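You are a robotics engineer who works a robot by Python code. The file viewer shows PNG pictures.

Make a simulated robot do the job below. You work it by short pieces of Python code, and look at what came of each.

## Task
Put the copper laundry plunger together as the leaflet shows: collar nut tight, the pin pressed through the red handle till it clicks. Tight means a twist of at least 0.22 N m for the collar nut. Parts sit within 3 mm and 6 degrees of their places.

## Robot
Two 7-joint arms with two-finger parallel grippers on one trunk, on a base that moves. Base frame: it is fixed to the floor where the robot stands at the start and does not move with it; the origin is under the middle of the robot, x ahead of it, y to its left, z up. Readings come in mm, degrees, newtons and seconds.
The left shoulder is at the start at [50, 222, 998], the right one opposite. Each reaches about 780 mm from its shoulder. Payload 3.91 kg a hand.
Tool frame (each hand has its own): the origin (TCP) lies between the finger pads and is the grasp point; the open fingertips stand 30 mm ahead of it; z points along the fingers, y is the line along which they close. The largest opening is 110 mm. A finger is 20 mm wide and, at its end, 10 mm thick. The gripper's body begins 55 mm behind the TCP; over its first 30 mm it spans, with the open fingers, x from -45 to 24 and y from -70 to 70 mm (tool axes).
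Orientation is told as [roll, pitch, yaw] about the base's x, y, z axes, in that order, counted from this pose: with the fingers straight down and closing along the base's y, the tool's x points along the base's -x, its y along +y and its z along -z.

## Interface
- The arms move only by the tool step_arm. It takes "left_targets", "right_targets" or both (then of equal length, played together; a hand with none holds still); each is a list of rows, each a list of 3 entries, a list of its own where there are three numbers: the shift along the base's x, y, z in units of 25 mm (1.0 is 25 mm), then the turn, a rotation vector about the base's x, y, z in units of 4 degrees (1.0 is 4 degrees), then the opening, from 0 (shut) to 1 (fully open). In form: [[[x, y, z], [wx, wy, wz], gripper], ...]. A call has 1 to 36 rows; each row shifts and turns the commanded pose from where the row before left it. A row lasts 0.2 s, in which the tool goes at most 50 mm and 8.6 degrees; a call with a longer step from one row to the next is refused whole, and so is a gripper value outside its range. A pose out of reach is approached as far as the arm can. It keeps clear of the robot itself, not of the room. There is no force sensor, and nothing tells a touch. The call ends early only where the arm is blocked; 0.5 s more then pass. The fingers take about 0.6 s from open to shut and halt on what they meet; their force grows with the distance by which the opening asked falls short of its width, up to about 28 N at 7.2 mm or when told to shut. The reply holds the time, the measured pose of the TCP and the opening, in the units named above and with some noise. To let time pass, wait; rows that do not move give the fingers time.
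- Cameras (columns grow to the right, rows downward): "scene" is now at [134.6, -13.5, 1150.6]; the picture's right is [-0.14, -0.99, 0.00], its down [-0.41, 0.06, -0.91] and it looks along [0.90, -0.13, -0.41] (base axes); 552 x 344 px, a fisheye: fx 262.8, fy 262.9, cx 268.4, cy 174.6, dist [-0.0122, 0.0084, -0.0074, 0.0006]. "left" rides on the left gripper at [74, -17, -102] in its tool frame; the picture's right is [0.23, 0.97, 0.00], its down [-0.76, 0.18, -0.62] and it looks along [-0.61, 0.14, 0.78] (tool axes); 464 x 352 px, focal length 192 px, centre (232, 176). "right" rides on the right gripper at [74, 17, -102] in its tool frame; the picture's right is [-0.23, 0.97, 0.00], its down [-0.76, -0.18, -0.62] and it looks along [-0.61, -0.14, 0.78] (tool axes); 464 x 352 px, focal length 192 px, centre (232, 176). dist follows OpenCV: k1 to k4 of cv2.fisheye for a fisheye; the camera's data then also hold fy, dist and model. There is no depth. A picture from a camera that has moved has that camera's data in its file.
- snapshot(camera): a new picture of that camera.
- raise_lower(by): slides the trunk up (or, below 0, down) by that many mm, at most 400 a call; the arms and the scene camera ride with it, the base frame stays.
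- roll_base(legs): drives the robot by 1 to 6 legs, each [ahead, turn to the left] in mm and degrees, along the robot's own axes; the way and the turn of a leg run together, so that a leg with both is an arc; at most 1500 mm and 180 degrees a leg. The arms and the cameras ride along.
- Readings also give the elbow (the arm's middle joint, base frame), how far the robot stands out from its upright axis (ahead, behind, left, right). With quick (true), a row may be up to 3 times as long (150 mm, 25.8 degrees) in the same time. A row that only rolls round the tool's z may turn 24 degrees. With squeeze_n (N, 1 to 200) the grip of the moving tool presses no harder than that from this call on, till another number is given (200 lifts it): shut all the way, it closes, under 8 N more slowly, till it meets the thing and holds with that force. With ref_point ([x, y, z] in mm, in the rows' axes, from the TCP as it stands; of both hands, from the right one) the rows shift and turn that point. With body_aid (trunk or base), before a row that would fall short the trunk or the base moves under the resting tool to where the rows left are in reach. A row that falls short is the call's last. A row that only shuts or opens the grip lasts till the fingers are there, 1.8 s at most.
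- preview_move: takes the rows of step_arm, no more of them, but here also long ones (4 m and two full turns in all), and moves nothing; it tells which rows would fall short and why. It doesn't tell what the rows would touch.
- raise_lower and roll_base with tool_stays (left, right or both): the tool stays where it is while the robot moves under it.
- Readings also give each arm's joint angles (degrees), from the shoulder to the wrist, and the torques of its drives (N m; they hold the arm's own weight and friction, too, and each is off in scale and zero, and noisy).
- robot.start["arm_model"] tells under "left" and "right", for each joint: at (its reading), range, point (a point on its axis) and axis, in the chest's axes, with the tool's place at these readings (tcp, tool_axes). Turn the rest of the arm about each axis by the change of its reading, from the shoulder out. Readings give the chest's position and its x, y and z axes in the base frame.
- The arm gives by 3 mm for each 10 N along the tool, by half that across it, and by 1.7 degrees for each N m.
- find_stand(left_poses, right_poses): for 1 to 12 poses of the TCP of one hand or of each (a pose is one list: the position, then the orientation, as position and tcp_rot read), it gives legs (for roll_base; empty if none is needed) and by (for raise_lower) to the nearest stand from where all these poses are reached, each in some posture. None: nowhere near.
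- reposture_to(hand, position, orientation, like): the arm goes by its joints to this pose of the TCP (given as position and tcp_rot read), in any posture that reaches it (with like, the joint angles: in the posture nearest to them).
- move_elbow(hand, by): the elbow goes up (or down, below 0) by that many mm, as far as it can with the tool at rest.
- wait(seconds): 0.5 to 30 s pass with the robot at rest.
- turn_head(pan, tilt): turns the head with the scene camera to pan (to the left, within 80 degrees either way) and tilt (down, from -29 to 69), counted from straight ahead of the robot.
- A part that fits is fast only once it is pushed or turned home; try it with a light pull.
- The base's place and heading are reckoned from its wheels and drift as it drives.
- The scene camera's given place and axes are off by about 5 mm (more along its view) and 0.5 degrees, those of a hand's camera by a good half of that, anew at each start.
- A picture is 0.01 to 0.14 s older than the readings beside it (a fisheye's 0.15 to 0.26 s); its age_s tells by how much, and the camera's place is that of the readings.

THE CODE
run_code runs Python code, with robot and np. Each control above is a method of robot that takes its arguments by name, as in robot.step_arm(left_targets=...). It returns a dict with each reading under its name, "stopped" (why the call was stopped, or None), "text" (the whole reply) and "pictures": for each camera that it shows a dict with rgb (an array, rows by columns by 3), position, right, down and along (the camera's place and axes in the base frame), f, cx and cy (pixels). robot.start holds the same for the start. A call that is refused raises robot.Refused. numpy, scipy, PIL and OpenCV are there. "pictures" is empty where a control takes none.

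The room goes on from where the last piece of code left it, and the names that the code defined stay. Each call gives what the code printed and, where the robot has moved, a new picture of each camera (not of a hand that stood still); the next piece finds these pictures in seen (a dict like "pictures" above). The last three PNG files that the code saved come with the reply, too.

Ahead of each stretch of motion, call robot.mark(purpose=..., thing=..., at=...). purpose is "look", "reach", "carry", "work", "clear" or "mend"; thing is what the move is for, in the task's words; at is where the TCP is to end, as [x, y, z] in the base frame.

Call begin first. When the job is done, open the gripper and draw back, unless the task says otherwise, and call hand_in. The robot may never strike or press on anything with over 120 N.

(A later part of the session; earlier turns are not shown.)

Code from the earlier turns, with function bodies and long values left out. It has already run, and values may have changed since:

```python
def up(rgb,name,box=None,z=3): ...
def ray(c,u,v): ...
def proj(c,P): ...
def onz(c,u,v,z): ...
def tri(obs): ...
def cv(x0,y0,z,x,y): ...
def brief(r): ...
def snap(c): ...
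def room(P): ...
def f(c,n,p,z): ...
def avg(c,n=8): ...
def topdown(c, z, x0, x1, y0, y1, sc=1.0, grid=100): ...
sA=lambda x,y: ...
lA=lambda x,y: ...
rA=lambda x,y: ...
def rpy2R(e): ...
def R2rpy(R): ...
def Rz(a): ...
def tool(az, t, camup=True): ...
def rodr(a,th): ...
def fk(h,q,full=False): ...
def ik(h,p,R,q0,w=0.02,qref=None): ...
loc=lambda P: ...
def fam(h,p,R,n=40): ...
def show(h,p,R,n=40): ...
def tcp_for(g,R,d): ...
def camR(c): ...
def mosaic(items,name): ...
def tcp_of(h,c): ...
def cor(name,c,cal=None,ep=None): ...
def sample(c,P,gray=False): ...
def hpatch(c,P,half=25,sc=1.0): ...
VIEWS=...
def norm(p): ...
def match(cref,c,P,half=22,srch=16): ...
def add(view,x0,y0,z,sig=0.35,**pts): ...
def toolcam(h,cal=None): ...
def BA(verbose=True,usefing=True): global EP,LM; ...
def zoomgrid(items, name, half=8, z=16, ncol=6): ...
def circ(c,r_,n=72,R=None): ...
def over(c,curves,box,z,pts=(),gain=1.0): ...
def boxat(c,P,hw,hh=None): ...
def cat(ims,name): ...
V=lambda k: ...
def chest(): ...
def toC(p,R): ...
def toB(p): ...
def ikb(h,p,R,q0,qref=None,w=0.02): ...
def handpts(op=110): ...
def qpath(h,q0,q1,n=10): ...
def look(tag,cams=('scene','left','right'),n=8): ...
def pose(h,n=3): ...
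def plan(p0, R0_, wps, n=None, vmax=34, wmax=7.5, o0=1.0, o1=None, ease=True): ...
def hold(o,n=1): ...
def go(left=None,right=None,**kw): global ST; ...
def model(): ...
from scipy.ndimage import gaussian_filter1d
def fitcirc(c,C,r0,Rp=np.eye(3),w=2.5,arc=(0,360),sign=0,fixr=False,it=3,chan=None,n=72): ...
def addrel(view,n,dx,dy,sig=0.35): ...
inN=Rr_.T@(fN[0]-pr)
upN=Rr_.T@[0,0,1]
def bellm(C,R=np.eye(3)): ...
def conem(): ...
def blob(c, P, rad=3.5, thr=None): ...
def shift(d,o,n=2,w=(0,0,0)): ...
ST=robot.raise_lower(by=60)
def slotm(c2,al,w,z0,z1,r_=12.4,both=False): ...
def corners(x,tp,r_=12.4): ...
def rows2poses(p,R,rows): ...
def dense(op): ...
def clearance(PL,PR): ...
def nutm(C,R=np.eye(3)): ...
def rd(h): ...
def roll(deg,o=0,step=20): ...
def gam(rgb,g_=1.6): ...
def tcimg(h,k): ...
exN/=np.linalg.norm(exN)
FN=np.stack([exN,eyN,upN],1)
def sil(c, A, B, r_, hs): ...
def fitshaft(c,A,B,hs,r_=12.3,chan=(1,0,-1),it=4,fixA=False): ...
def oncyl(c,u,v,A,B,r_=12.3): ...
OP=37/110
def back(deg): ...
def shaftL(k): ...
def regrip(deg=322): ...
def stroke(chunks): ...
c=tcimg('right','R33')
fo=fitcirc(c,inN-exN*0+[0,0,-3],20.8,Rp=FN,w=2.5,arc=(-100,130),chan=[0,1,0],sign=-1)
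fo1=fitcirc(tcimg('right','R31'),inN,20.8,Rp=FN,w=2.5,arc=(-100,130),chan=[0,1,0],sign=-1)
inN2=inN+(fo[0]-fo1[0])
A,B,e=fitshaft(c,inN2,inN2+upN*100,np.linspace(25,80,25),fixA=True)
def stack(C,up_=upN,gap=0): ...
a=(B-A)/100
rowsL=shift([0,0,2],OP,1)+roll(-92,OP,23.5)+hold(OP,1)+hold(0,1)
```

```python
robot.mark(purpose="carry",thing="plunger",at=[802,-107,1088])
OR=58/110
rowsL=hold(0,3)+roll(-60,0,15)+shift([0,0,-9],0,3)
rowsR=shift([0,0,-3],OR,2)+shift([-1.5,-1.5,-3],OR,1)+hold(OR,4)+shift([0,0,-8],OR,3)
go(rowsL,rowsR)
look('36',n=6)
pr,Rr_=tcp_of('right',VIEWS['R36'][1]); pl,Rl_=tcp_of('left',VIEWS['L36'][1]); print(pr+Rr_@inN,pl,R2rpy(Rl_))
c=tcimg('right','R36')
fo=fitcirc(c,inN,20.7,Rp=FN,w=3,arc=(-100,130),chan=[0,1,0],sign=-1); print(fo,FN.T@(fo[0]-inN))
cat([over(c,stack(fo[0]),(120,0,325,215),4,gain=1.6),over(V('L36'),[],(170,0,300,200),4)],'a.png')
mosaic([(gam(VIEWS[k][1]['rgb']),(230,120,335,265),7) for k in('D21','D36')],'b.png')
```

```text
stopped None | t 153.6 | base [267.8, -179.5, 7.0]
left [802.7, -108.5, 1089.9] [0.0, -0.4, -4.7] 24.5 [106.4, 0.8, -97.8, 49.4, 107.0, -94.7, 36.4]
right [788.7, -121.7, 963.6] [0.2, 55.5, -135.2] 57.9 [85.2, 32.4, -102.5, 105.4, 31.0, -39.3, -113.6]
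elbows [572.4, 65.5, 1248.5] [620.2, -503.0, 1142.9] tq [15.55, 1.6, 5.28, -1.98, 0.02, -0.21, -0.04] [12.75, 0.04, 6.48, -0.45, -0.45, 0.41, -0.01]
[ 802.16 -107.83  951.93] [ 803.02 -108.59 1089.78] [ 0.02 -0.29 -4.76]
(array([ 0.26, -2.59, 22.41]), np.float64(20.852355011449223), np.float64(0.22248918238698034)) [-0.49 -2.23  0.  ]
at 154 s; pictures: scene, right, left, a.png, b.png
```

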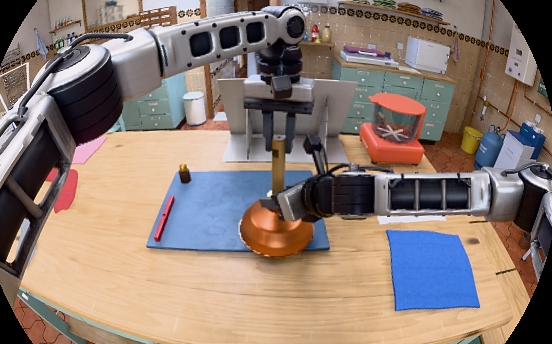

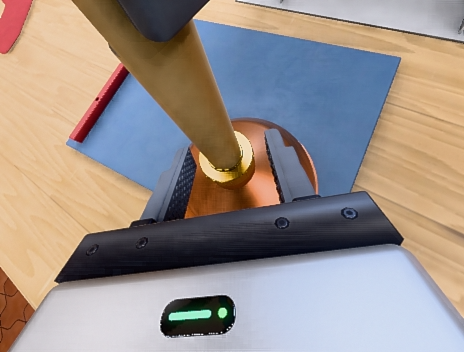

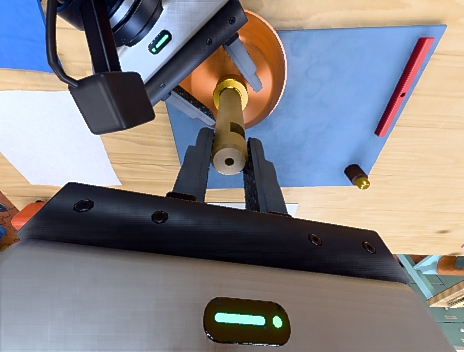

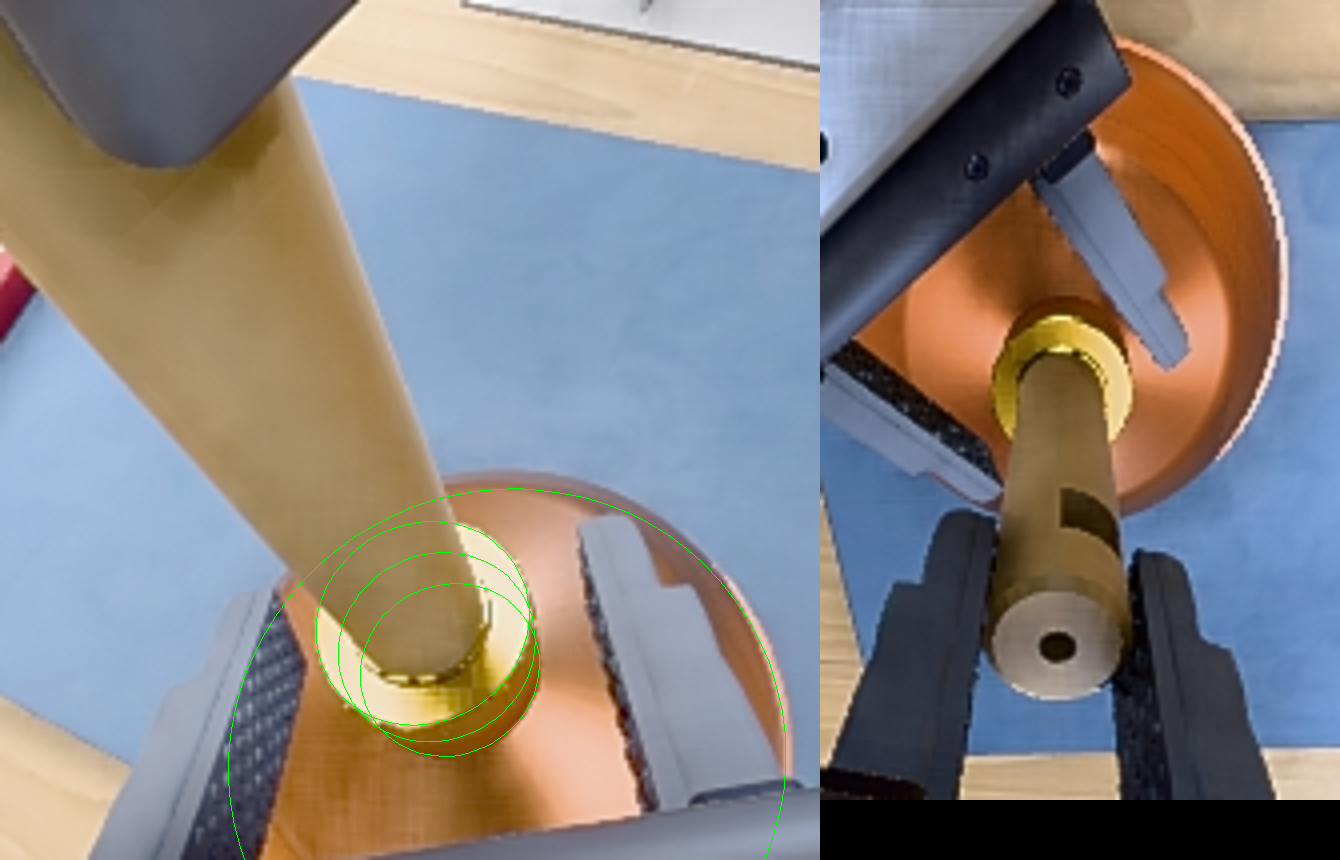

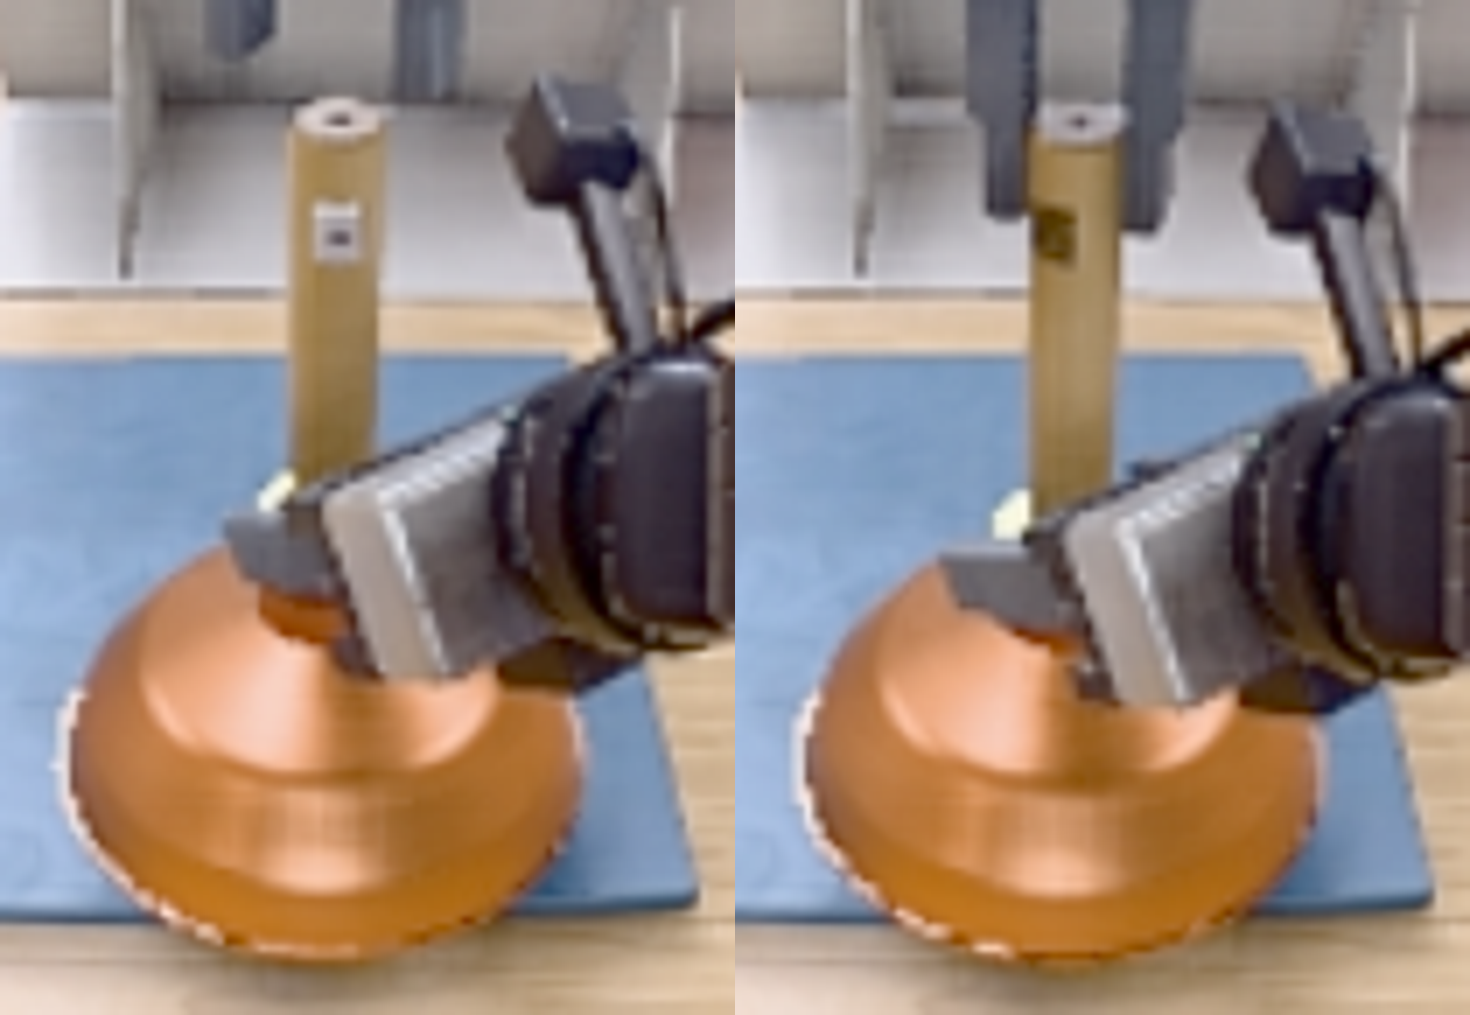

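```python
robot.mark(purpose="work",thing="collar nut",at=[789,-120,966])
go(shift([0,0,-3.5],0,1),shift([-1.5,1.5,2.5],OR,1)+hold(0,4))
look('37',('left','right'),6)
pr,Rr_=tcp_of('right',VIEWS['R37'][1]); ref=(Rr_@inN).tolist()
sw=0
for i in range(4):
    go(None,shift([0,0,0],0,1,(0,0,-2)),ref_point=ref); sw+=2
    print('>> swing',sw,'right q7',ST['right_joint torques'][6],'left q7',ST['left_joint torques'][6])
    if ST['right_joint torques'][6]>0.28: break
look('38',n=6)
mosaic([(VIEWS['L37'][1]['rgb'],(170,60,290,200),5),(VIEWS['L38'][1]['rgb'],(170,60,290,200),5)],'a.png')
mosaic([(gam(VIEWS[k][1]['rgb']),(100,0,280,210),4) for k in('R37','R38')],'b.png')
```

```text
stopped None | t 154.9 | base [267.8, -179.5, 7.0]
left [802.9, -108.0, 1089.8] [0.1, -0.4, -4.7] 24.5 [106.3, 1.0, -97.7, 49.4, 106.9, -94.7, 36.3]
right [789.8, -120.1, 966.8] [0.0, 55.3, -135.2] 40.0 [85.6, 32.1, -102.4, 105.5, 31.6, -39.6, -113.6]
elbows [573.3, 68.6, 1246.8] [615.9, -503.8, 1144.7] tq [12.76, 0.9, 3.47, -0.44, 0.22, -0.22, 0.07] [14.64, -0.87, 8.04, 0.35, -0.77, 0.93, 0.0]
stopped None | t 156.0 | base [267.8, -179.5, 7.0]
left [802.5, -108.1, 1089.4] [0.0, -0.3, -5.1] 24.5 [106.3, 1.0, -97.7, 49.4, 106.9, -94.8, 36.0]
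right [787.4, -118.0, 966.1] [-0.4, 55.2, -136.9] 40.4 [85.1, 31.6, -101.8, 105.9, 30.7, -41.7, -112.0]
elbows [573.3, 68.6, 1246.8] [621.1, -505.0, 1141.2] tq [12.67, 0.58, 3.96, -0.93, 0.25, 0.1, 0.17] [16.51, -0.19, 9.51, -0.86, -1.11, 0.49, 0.21]
>> swing 2 right q7 0.21 left q7 0.17
stopped None | t 157.0 | base [267.8, -179.5, 7.0]
left [802.6, -108.5, 1089.3] [-0.1, -0.2, -5.0] 24.5 [106.3, 0.9, -97.7, 49.4, 107.0, -94.9, 36.1]
right [787.4, -118.1, 966.2] [-0.3, 55.1, -138.8] 40.0 [84.6, 31.2, -101.3, 106.3, 29.7, -44.2, -110.3]
elbows [573.3, 68.6, 1246.8] [618.7, -499.0, 1142.4] tq [12.39, 0.51, 3.5, -1.09, 0.01, -0.02, 0.23] [17.63, -0.01, 10.47, 0.82, -1.39, 0.69, 0.17]
>> swing 4 right q7 0.17 left q7 0.23
stopped None | t 157.6 | base [267.8, -179.5, 7.0]
left [802.8, -108.2, 1089.2] [0.2, -0.3, -4.9] 24.4 [106.3, 0.9, -97.7, 49.4, 106.9, -94.9, 36.2]
right [786.7, -118.3, 967.5] [-0.2, 55.0, -141.4] 40.0 [83.9, 30.2, -100.5, 106.6, 28.2, -47.6, -107.8]
elbows [573.3, 68.6, 1246.8] [617.9, -494.7, 1137.2] tq [12.37, 0.66, 3.54, -0.96, 0.23, 0.12, 0.12] [17.66, -1.35, 11.26, 0.69, -1.86, 1.02, -0.03]
>> swing 6 right q7 -0.03 left q7 0.12
stopped None | t 158.2 | base [267.8, -179.5, 7.0]
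left [802.7, -108.0, 1089.3] [0.2, -0.3, -4.9] 24.5 [106.3, 0.9, -97.8, 49.4, 106.9, -94.9, 36.1]
right [786.5, -117.0, 965.7] [-0.1, 55.1, -143.1] 40.2 [83.5, 29.5, -100.1, 106.7, 27.3, -49.8, -106.3]
elbows [573.3, 68.6, 1246.8] [618.7, -492.1, 1130.9] tq [12.58, 0.0, 3.72, -0.58, 0.24, 0.11, 0.15] [17.22, -1.11, 10.71, 0.83, -1.93, 0.93, 0.13]
>> swing 8 right q7 0.13 left q7 0.15
at 158 s; pictures: scene, right, a.png, b.png
```

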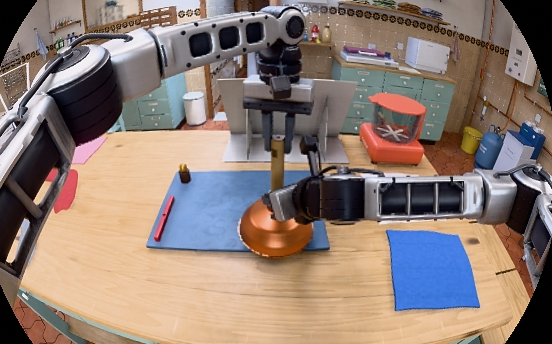

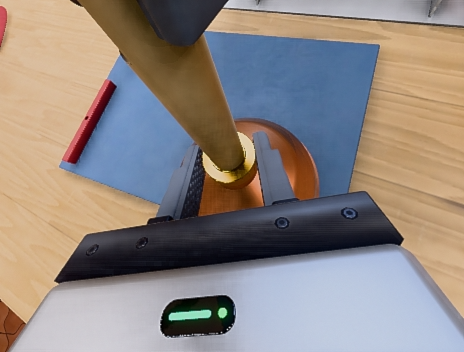

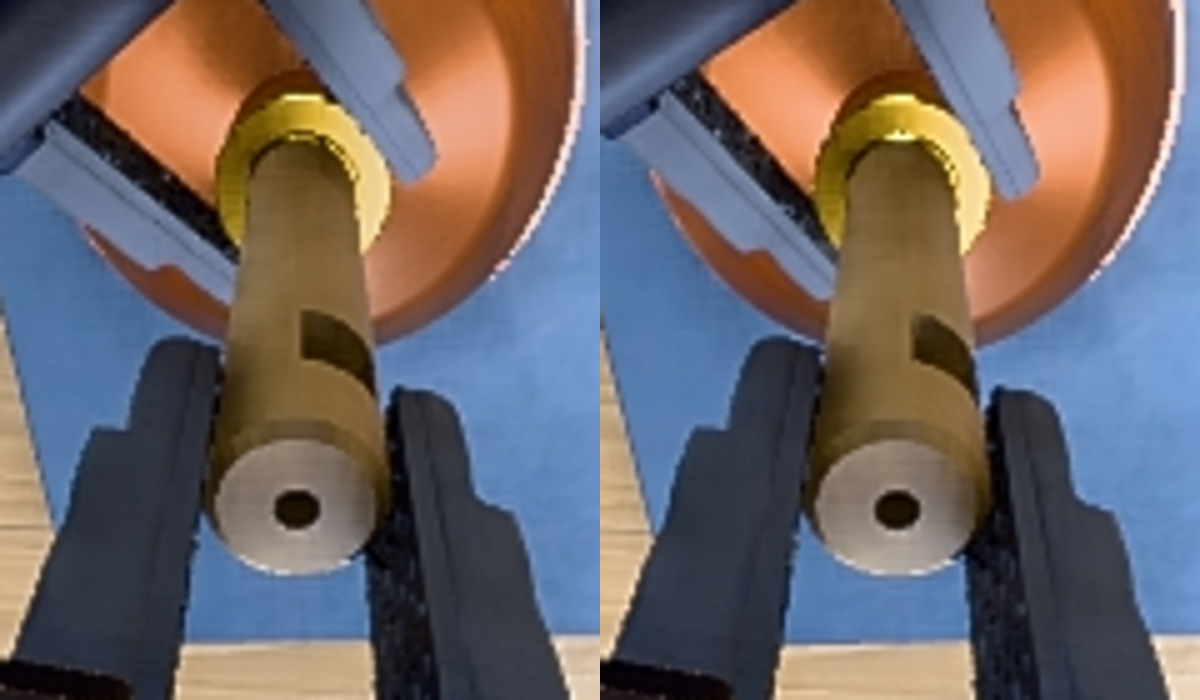

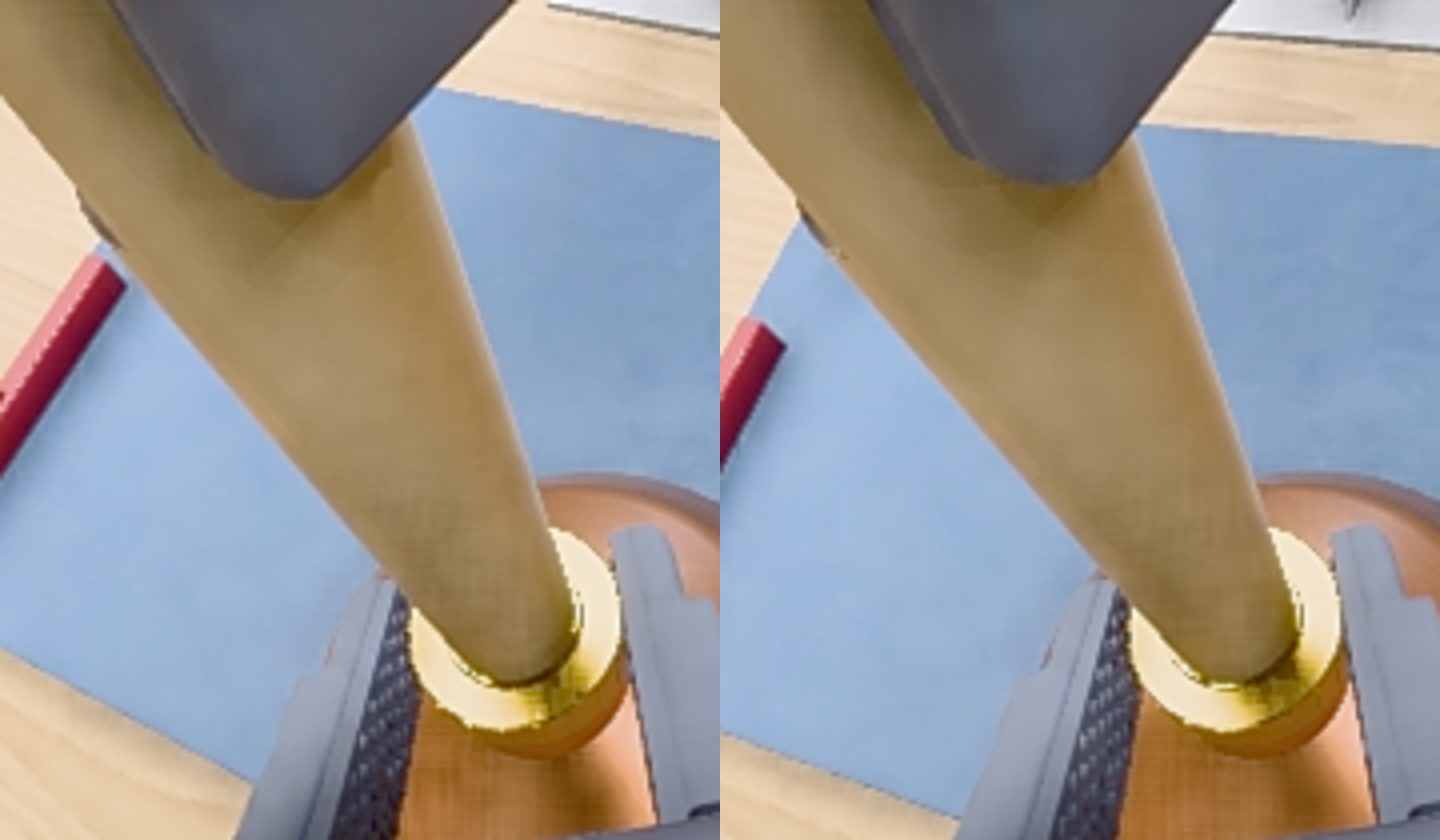

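```python
pr,Rr_=pose('right'); ref=(Rr_@inN).tolist()
go(None,shift([0,0,-6.5],0,2))
b7=ST['right_joint torques'][6]
go(None,shift([0,0,0],0,1,(0,0,-3)),ref_point=ref)
print('>> right q7',b7,'->',ST['right_joint torques'][6],'left q7',ST['left_joint torques'][6])
look('39',n=6)
mosaic([(VIEWS['L38'][1]['rgb'],(170,60,290,200),5),(VIEWS['L39'][1]['rgb'],(170,60,290,200),5)],'a.png')
mosaic([(gam(VIEWS[k][1]['rgb']),(190,115,280,205),7) for k in('R38','R39')],'b.png')
```

```text
stopped None | t 158.7 | base [267.9, -179.5, 7.0]
left [802.7, -107.8, 1089.3] [0.2, -0.3, -4.9] 24.4 [106.2, 1.0, -97.8, 49.4, 106.9, -94.8, 36.1]
right [786.3, -116.9, 965.5] [0.0, 55.7, -142.8] 40.2 [83.1, 29.6, -100.0, 106.8, 26.2, -49.9, -105.8]
elbows [573.3, 68.6, 1246.8] [619.8, -491.1, 1130.8] tq [11.94, -0.03, 4.28, -0.62, 0.47, 0.1, 0.08] [12.4, -0.57, 7.01, 0.96, -0.8, 0.78, 0.14]
stopped None | t 159.2 | base [267.8, -179.5, 7.0]
left [802.8, -107.9, 1089.1] [0.1, -0.3, -5.2] 24.5 [106.2, 1.0, -97.8, 49.4, 106.8, -94.7, 36.0]
right [786.1, -116.6, 965.3] [0.0, 55.7, -145.3] 40.2 [82.6, 28.7, -99.5, 106.9, 25.2, -52.9, -103.9]
elbows [573.3, 68.6, 1246.8] [621.1, -487.2, 1127.3] tq [12.53, 0.05, 3.96, -0.23, 0.42, -0.07, 0.27] [12.91, -0.77, 7.06, 0.03, -0.94, 0.39, 0.34]
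>> right q7 0.14 -> 0.34 left q7 0.27
at 159 s; pictures: scene, a.png, b.png
```

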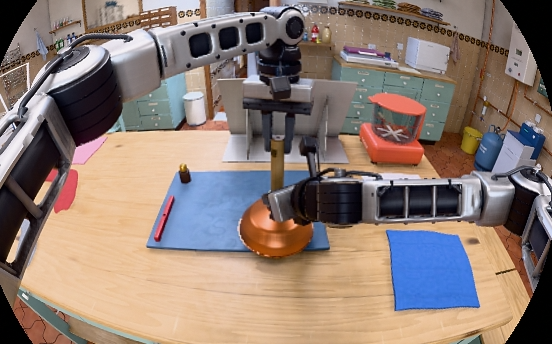

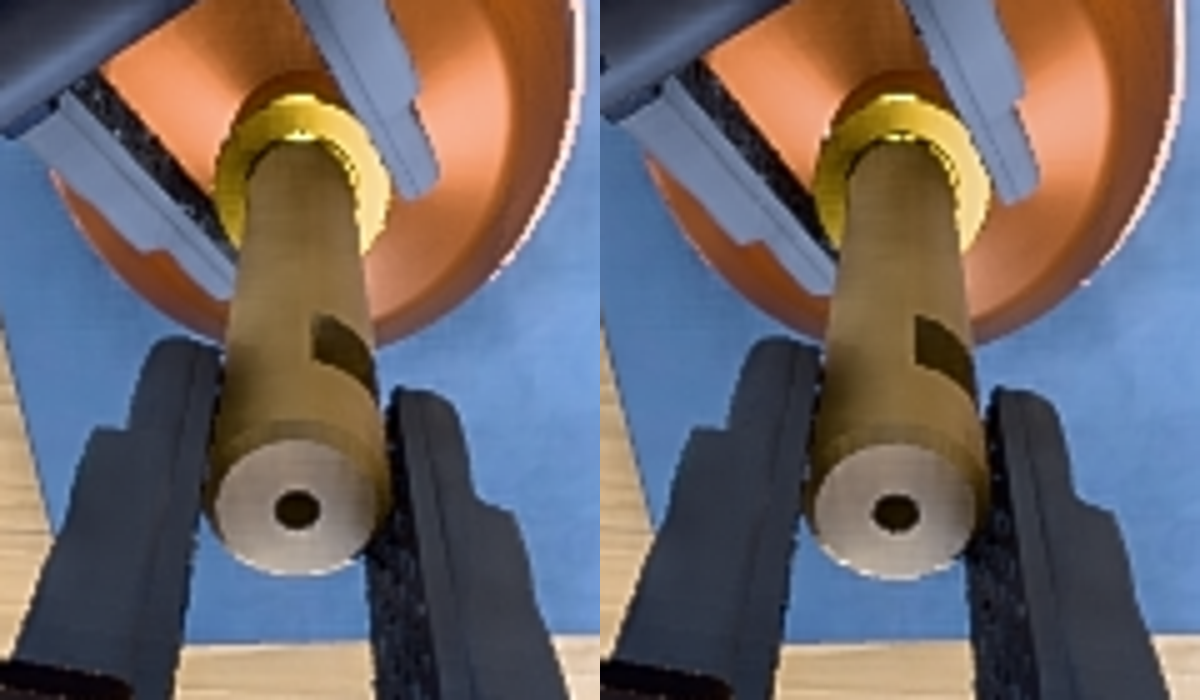

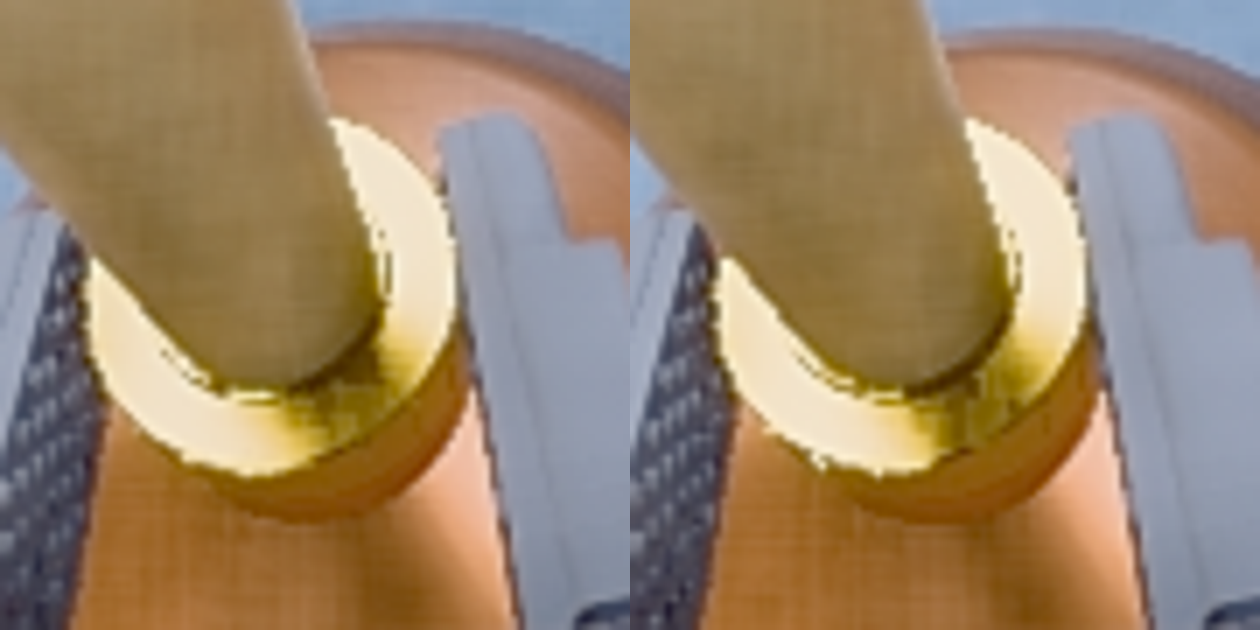

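```python
hc=LM['hhole'].copy(); hd=LM['hF']-LM['hN']; azH=np.degrees(np.arctan2(hd[1],hd[0])); print(hc,azH,np.linalg.norm(hd))
RH=tool(azH,35); uH=np.array([np.cos(np.radians(azH)),np.sin(np.radians(azH)),0])
gH=np.array([*(hc-uH*32)[:2],863.3]); tH=tcp_for(gH,RH,22); preH=tH-RH[:,2]*20+[0,0,22]
pl,Rl_=pose('left'); pr,Rr_=pose('right')
wps=[(pl+[0,0,40],Rz(-12)@Rl_),(np.array([795,-40,1140.]),tool(115,90)),(np.array([775,70,1100.]),tool(55,82)),(np.array([735,140,990.]),tool(20,55)),(preH,RH)]
rowsL=hold(40/110,2)+plan(pl,Rl_,wps,o0=40/110,o1=36/110,vmax=42,wmax=8.3)
print(len(rowsL),max(np.linalg.norm(r_[1])*4 for r_ in rowsL),clearance(rows2poses(pl,Rl_,rowsL),[(pr,Rr_,0.36)]))
print(ikb('left',tH,RH,[70,60,-85,115,30,-45,-120]))
print(robot.preview_move(left_targets=rowsL)['text'])
```

```text
[777.93 165.53 867.15] 11.646247175386934 148.11020002145787
32 7.754206036667123 [(13, 21), (13, 21), (13, 21), (14, 21), (21, 20), (20, 22), (16, 22), (20, 17), (27, 19), (31, 27), (39, 38), (44, 50), (53, 63), (68, 77), (83, 93), (96, 105), (105, 112), (112, 112), (117, 110), (118, 111), (111, 111), (107, 113), (109, 125), (110, 144), (113, 164), (125, 182), (137, 191), (144, 198), (150, 204), (155, 209), (159, 212), (161, 213)]
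(array([ 53.98,  62.81, -84.7 , 114.21,   4.41, -55.34, -92.52]), np.float64(0.013132937179290063))
every row is in reach
at 159 s; pictures: scene
```

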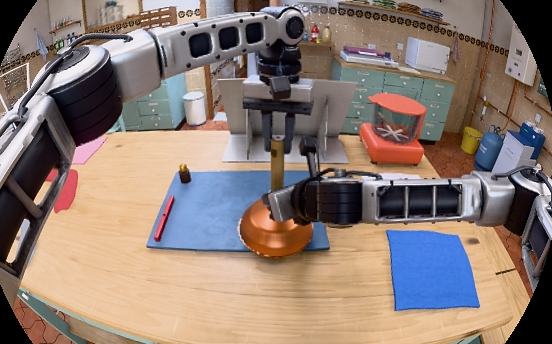

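```python
robot.mark(purpose="reach",thing="red handle",at=tH.round().tolist())
go(rowsL)
look('40',n=8)
pl,Rl_=tcp_of('left',VIEWS['L40'][1]); print(pl,preH,R2rpy(Rl_))
def boxm(C,Rb,L_=148,w=10.5,h=14):
    # C: centre of the top face; Rb columns: along, left, up
    q=lambda a,b,c_:C+Rb@[a,b,c_]
    top=[q(-L_/2,-w/2,0),q(L_/2,-w/2,0),q(L_/2,w/2,0),q(-L_/2,w/2,0),q(-L_/2,-w/2,0)]; bot=[p-Rb[:,2]*h for p in top]
    ln=lambda P:np.concatenate([np.linspace(P[i],P[i+1],8) for i in range(len(P)-1)])
    return [ln(top),ln(bot)]+[np.array([a,b]) for a,b in zip(top[:4],bot[:4])]+[circ(C,3,R=Rb)]
hm=boxm(np.array([*hc[:2],865]),Rz(azH))
over(V('L40'),hm,(170,20,300,220),6).save('a.png')
cat([over(V('R40'),hm,(50,60,140,180),7),over(V('L19'),hm,(140,0,200,115),7)],'b.png')
```

```text
stopped None | t 166.9 | base [267.8, -179.5, 7.0]
left [715.7, 153.0, 908.6] [0.4, 55.1, -168.0] 36.7 [84.1, 64.7, -115.4, 121.3, 7.6, -57.2, -81.0]
right [788.1, -116.5, 966.4] [0.0, 55.7, -145.6] 40.4 [82.8, 28.4, -99.3, 107.0, 25.3, -53.6, -103.6]
elbows [397.2, 321.3, 1141.7] [621.4, -487.8, 1130.1] tq [8.87, -0.04, 5.65, 1.17, -0.59, -0.08, -0.06] [11.1, 0.17, 5.22, 0.17, -0.17, 0.19, 0.14]
[712.81 151.99 908.35] [712.89 152.13 909.39] [   0.35   55.24 -168.09]
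at 167 s; pictures: scene, left, a.png, b.png
```

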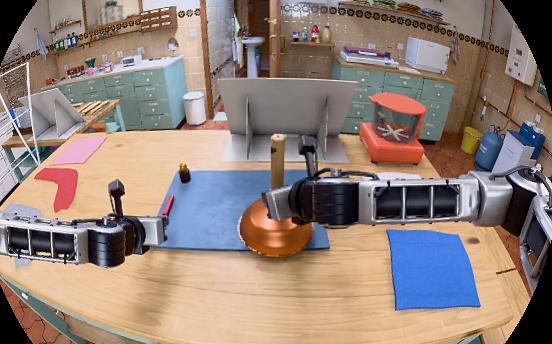

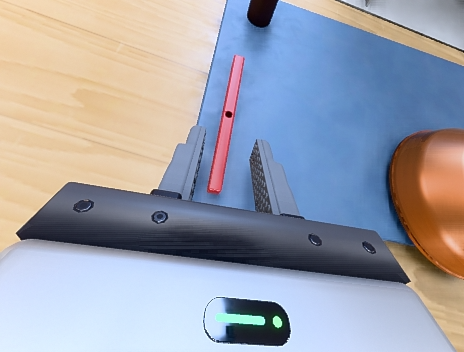

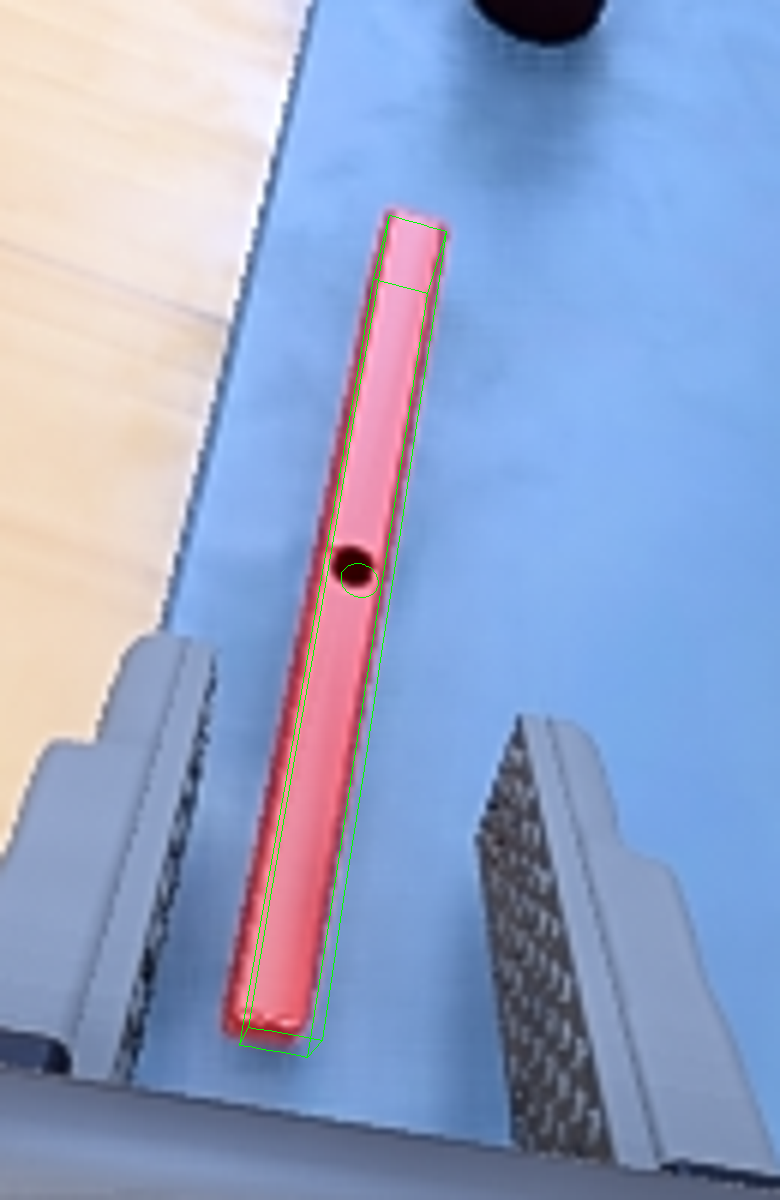

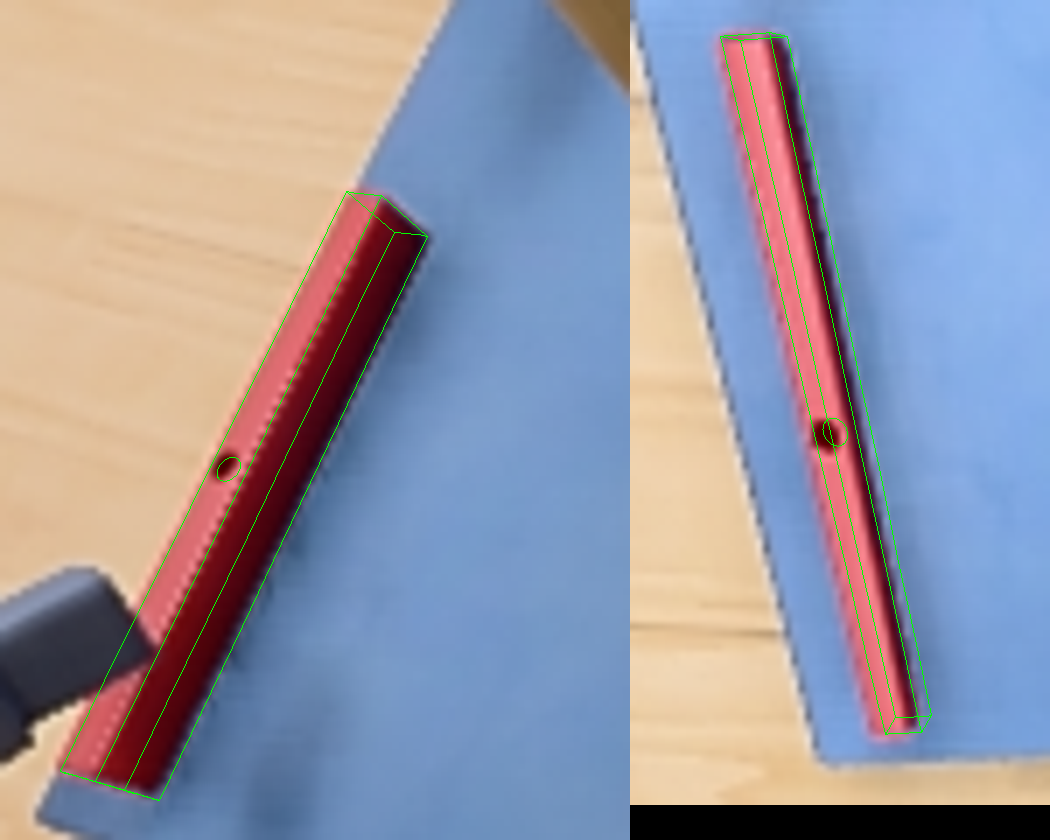

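```python
def edge(c,P,n,w=2.5,chan=(-1,0,1)):
    # strongest step of chan along direction n at points P; returns offsets
    d=np.arange(-w,w+1e-6,0.05); Q=P[:,None,:]+d[None,:,None]*np.asarray(n)
    I=gaussian_filter1d(sample(c,Q)@np.array(chan,np.float32),4,axis=1); m=np.gradient(I,axis=1); return d[np.nan_to_num(m).argmax(1)]
def fithandle(c,C,Rb,ss,L_=150,w=11,ends=(1,-1)):
    C=np.array(C,float)
    for it in range(3):
        f_=fitcirc(c,C,3,Rp=Rb,w=2.0 if it==0 else 1.2,chan=[1,0,0],sign=1); 
        oL=edge(c,C+np.outer(ss,Rb[:,0])+Rb[:,1]*w/2,Rb[:,1],3.0); oR=edge(c,C+np.outer(ss,Rb[:,0])-Rb[:,1]*w/2,-Rb[:,1],3.0)
        k=np.polyfit(ss,(oL-oR)/2,1); w+=np.median(oL+oR)
        C=C+Rb[:,0]*((f_[0]-C)@Rb[:,0])+Rb[:,1]*k[1]; Rb=Rb@Rz(np.degrees(k[0]))
    e=[sg*75+sg*np.median(edge(c,C+sg*75*Rb[:,0]+np.outer([-2,-1,0,1,2],Rb[:,1]),sg*Rb[:,0],4)) for sg in ends]
    return C,Rb,w,f_,e
c=V('L40')
for z in(863,865):
    C0=onz(c,170+352/6,20+566/6,z); H=fithandle(c,C0,Rz(10.7),np.linspace(-65,65,40)); print(z,H[0],np.degrees(np.arctan2(H[1][1,0],H[1][0,0])),H[2:],)
over(c,boxm(H[0],H[1],150,H[2]),(170,20,300,220),6).save('a.png')
```

```text
863 [781.05 167.76 863.  ] 10.683956106768616 (np.float64(12.324999999999932), (array([781.1 , 167.52, 863.  ]), np.float64(3.490337712832422), np.float64(0.17084952650919247)), [np.float64(75.09999999999998), np.float64(-78.49999999999997)])
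865 [779.66 167.65 865.  ] 10.670169645750692 (np.float64(12.199999999999932), (array([779.71, 167.4 , 865.  ]), np.float64(3.4512239309888804), np.float64(0.1516518106268386)), [np.float64(74.19999999999999), np.float64(-77.89999999999998)])
at 167 s; pictures: a.png
```

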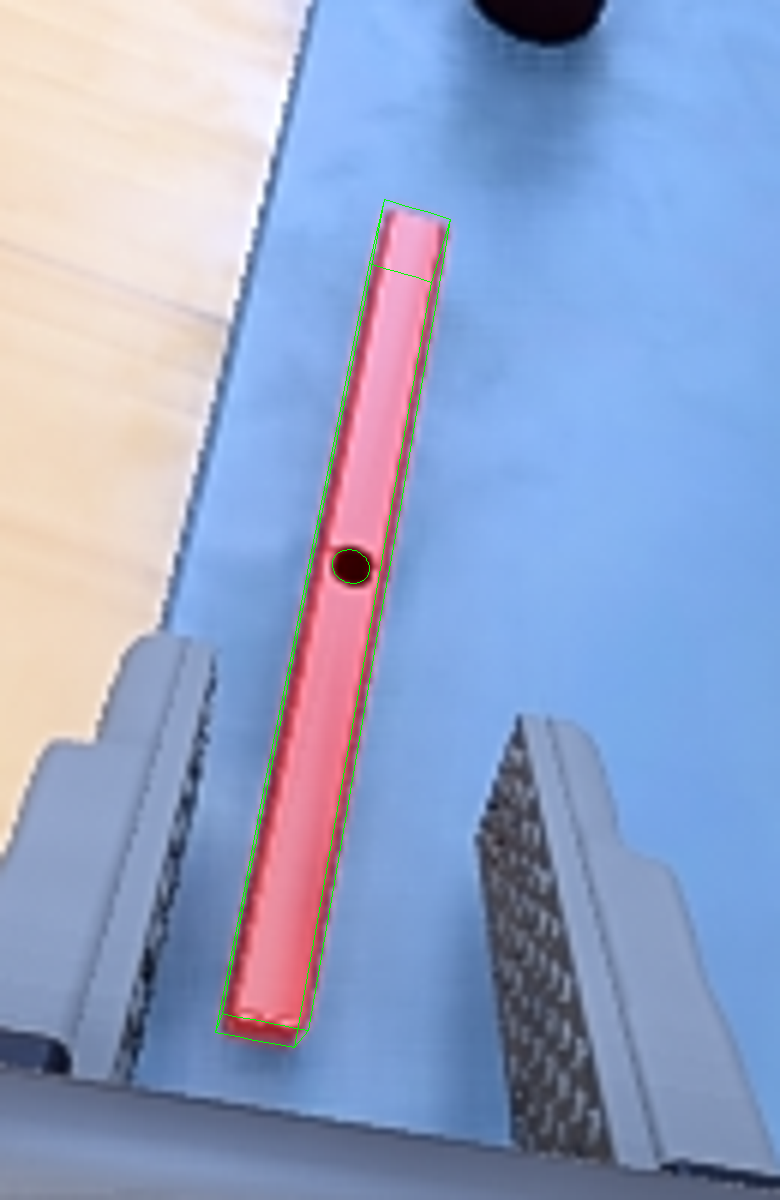

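```python
azH=10.68; RH=tool(azH,35); uH=Rz(azH)[:,0]; hc=np.array([779.7,167.5,864.5])
gH=np.array([*(hc-uH*33)[:2],864.0]); tH=tcp_for(gH,RH,22)
rows=plan(pl,Rl_,[(tH+[-4,-0.7,10],RH),(tH,RH)],n=4,o0=36/110,o1=26/110)
go(rows)
look('41',('left',),6); pl,Rl_=tcp_of('left',VIEWS['L41'][1]); print(pl,tH,R2rpy(Rl_))
c=V('L41'); H=fithandle(c,hc,Rz(azH),np.linspace(-15,65,30),ends=(1,)); print(H[0],np.degrees(np.arctan2(H[1][1,0],H[1][0,0])),H[2:], 'in tool',Rl_.T@(H[0]-33*uH-pl))
over(c,boxm(H[0],H[1],148,11),(170,20,300,220),5).save('a.png')
```

```text
stopped None | t 168.2 | base [267.8, -179.5, 7.0]
left [732.0, 159.3, 877.2] [-0.3, 55.0, -169.5] 25.5 [80.2, 61.2, -115.5, 113.9, 3.9, -53.0, -78.5]
right [788.1, -116.5, 966.4] [0.0, 55.7, -145.6] 40.4 [82.7, 28.4, -99.3, 106.9, 25.3, -53.6, -103.6]
elbows [410.4, 315.4, 1131.5] [621.4, -487.8, 1130.1] tq [7.65, 0.95, 4.81, 1.78, -0.41, -0.19, 0.04] [11.0, 0.44, 4.95, 0.03, -0.07, 0.21, 0.16]
[730.24 158.55 876.73] [729.56 158.04 876.62] [  -0.28   55.09 -169.42]
[780.26 167.93 864.5 ] 10.733830308978014 (np.float64(12.274999999999931), (array([780.34, 167.56, 864.5 ]), np.float64(3.484169460950405), np.float64(0.09862335565979942)), [np.float64(73.94999999999999)]) in tool [ 0.21  0.12 21.67]
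at 168 s; pictures: scene, left, a.png
```

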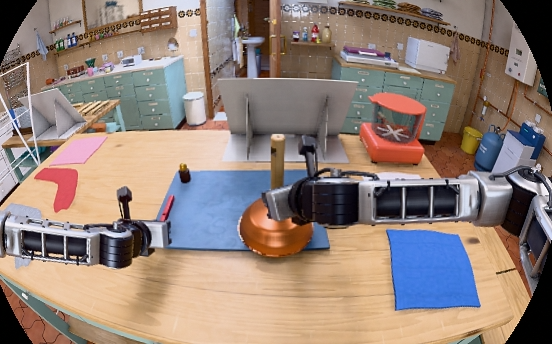

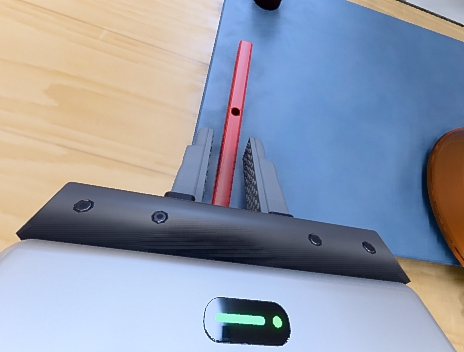

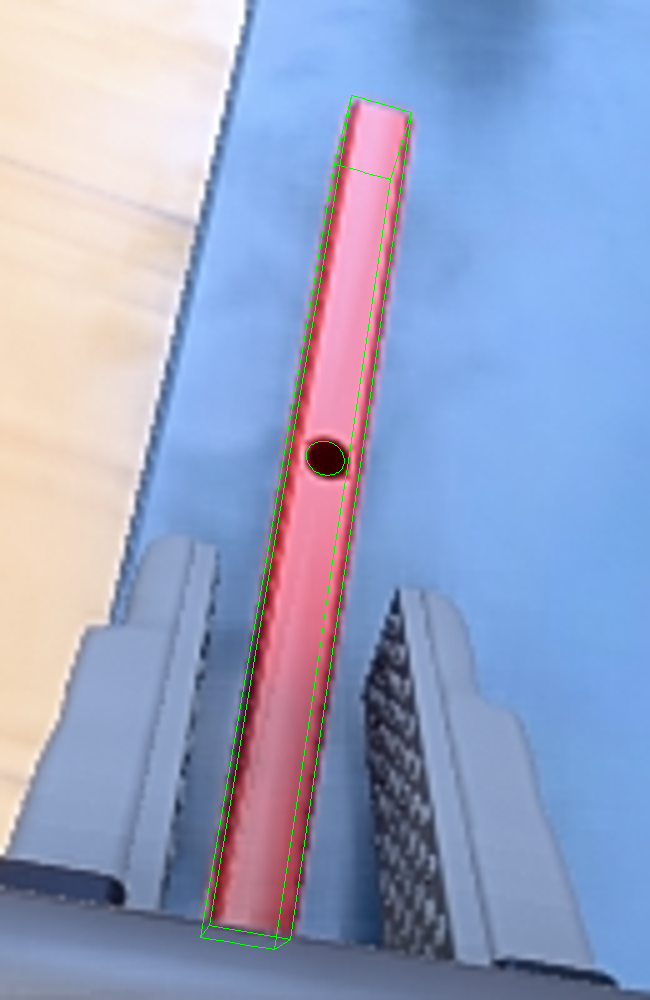

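```python
go(hold(0,1))
look('42',('left',),8); pl,Rl_=tcp_of('left',VIEWS['L42'][1])
c=V('L42'); H=fithandle(c,H[0],H[1],np.linspace(-15,65,30),ends=(1,)); print(H[0],np.degrees(np.arctan2(H[1][1,0],H[1][0,0])),H[2:])
inH=Rl_.T@(H[0]-pl); RinH=Rl_.T@H[1]; print(inH,RinH)
azS=-39.5; cs=np.array([802.8,-107.3]); uS=Rz(azS)[:,0]
RHs=Rz(azS)@RinH.T
hovH=np.array([*cs,1067.0])-uS*(12.3+74+22)-RHs@inH
pr,Rr_=pose('right')
rows=plan(pl,Rl_,[(pl+[-3,0,40],Rl_),(np.array([hovH[0]-5,70,1060]),Rz(22)@RHs),(hovH-uS*8,RHs),(hovH,RHs)],o0=0,vmax=30,wmax=6)
PL=rows2poses(pl,Rl_,rows); print(len(rows),clearance(PL,[(pr,Rr_,0.36)]),[round(float(np.hypot(*((p+R@(inH+RinH@[74,0,0]))[:2]-cs)))) for p,R,o in PL])
print(ikb('left',hovH,RHs,ST['left_joint angles']), ikb('left',hovH+uS*108,RHs,ST['left_joint angles']))
print(robot.preview_move(left_targets=rows+shift(uS*108,0,4))['text'])
```

```text
stopped None | t 168.8 | base [267.8, -179.5, 7.0]
left [731.0, 157.9, 876.6] [-0.1, 55.3, -169.4] 11.2 [80.0, 61.3, -115.4, 114.0, 3.6, -53.0, -78.3]
right [788.1, -116.5, 966.4] [0.0, 55.7, -145.6] 40.4 [82.7, 28.4, -99.3, 106.9, 25.3, -53.6, -103.6]
elbows [409.9, 314.2, 1133.2] [621.4, -487.8, 1130.1] tq [7.89, 0.94, 4.39, 0.93, -0.15, -0.36, -0.08] [10.81, 0.17, 5.05, -0.05, -0.13, 0.07, 0.18]
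[779.07 168.56 864.5 ] 11.02192642612646 (np.float64(12.299999999999931), (array([779.16, 168.1 , 864.5 ]), np.float64(3.506227715470786), np.float64(0.09834140424214959)), [np.float64(73.74999999999999)])
[19.41 -0.17 48.65] [[ 0.57 -0.    0.82]
 [-0.   -1.   -0.  ]
 [ 0.82 -0.   -0.57]]
15 [(168, 212), (167, 213), (162, 213), (152, 209), (142, 207), (137, 207), (138, 208), (139, 200), (137, 191), (121, 177), (105, 163), (91, 150), (79, 141), (72, 134), (69, 129)] [294, 294, 292, 268, 243, 218, 194, 170, 146, 119, 91, 65, 48, 39, 34]
(array([ 105.42,   66.3 , -102.28,  131.08,   71.32,  -36.  , -149.77]), np.float64(0.052866081478060455)) (array([ 106.37,   43.51, -105.54,  112.56,   67.59,  -32.33, -140.7 ]), np.float64(0.05325425186836065))
every row is in reach
at 169 s; pictures: scene, left
```

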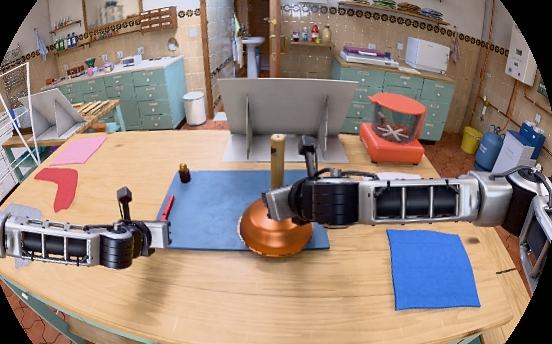

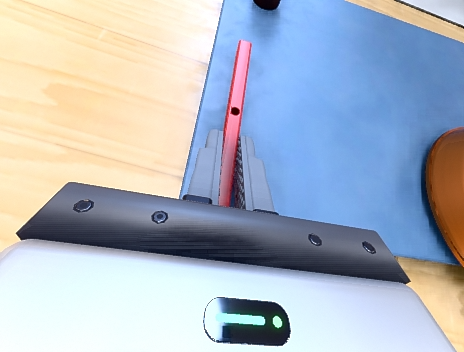

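```python
print(clearance(rows2poses(hovH,RHs,shift(uS*108,0,4)),[(pr,Rr_,0.36)]))
robot.mark(purpose="carry",thing="red handle",at=(hovH+uS*108).round().tolist())
go(rows)
look('43',n=10)
pl,Rl_=tcp_of('left',VIEWS['L43'][1]); print(pl,hovH,R2rpy(Rl_),R2rpy(RHs))
tp=np.array([*cs,1085.4])
def shaftm(tp,az): return slotm(tp[:2],az,11.8,tp[2]-33,tp[2]-17.8,12.3)+[circ(tp,10.4),circ(tp,3),circ(tp-[0,0,2],12.3)]
hm=boxm(pl+Rl_@inH,Rl_@RinH,148,11.2)
over(V('L43'),hm+shaftm(tp,azS),(205,0,295,130),9).save('a.png')
over(V('R43'),hm+shaftm(tp,azS),(0,0,230,150),6,gain=1.3).save('b.png')
```

```text
[(51, 102), (42, 75), (34, 48), (18, 21)]
stopped None | t 172.2 | base [267.8, -179.5, 7.0]
left [680.2, -6.0, 1079.8] [-0.3, 54.9, 140.2] 11.1 [114.6, 64.8, -112.5, 130.8, 71.4, -32.4, -147.5]
right [788.1, -116.5, 966.4] [0.1, 55.7, -145.6] 40.4 [82.8, 28.4, -99.3, 107.0, 25.3, -53.7, -103.6]
elbows [385.7, 321.5, 1218.3] [621.4, -487.8, 1130.1] tq [8.56, -2.54, 6.29, -0.61, -0.24, 0.6, 0.05] [10.98, 0.14, 4.92, -0.23, -0.08, 0.14, 0.16]
[ 680.89   -4.88 1077.03] [ 679.88   -5.93 1078.82] [ -0.26  55.08 140.14] [ -0.26  55.2  140.03]
at 172 s; pictures: scene, left, a.png, b.png
```

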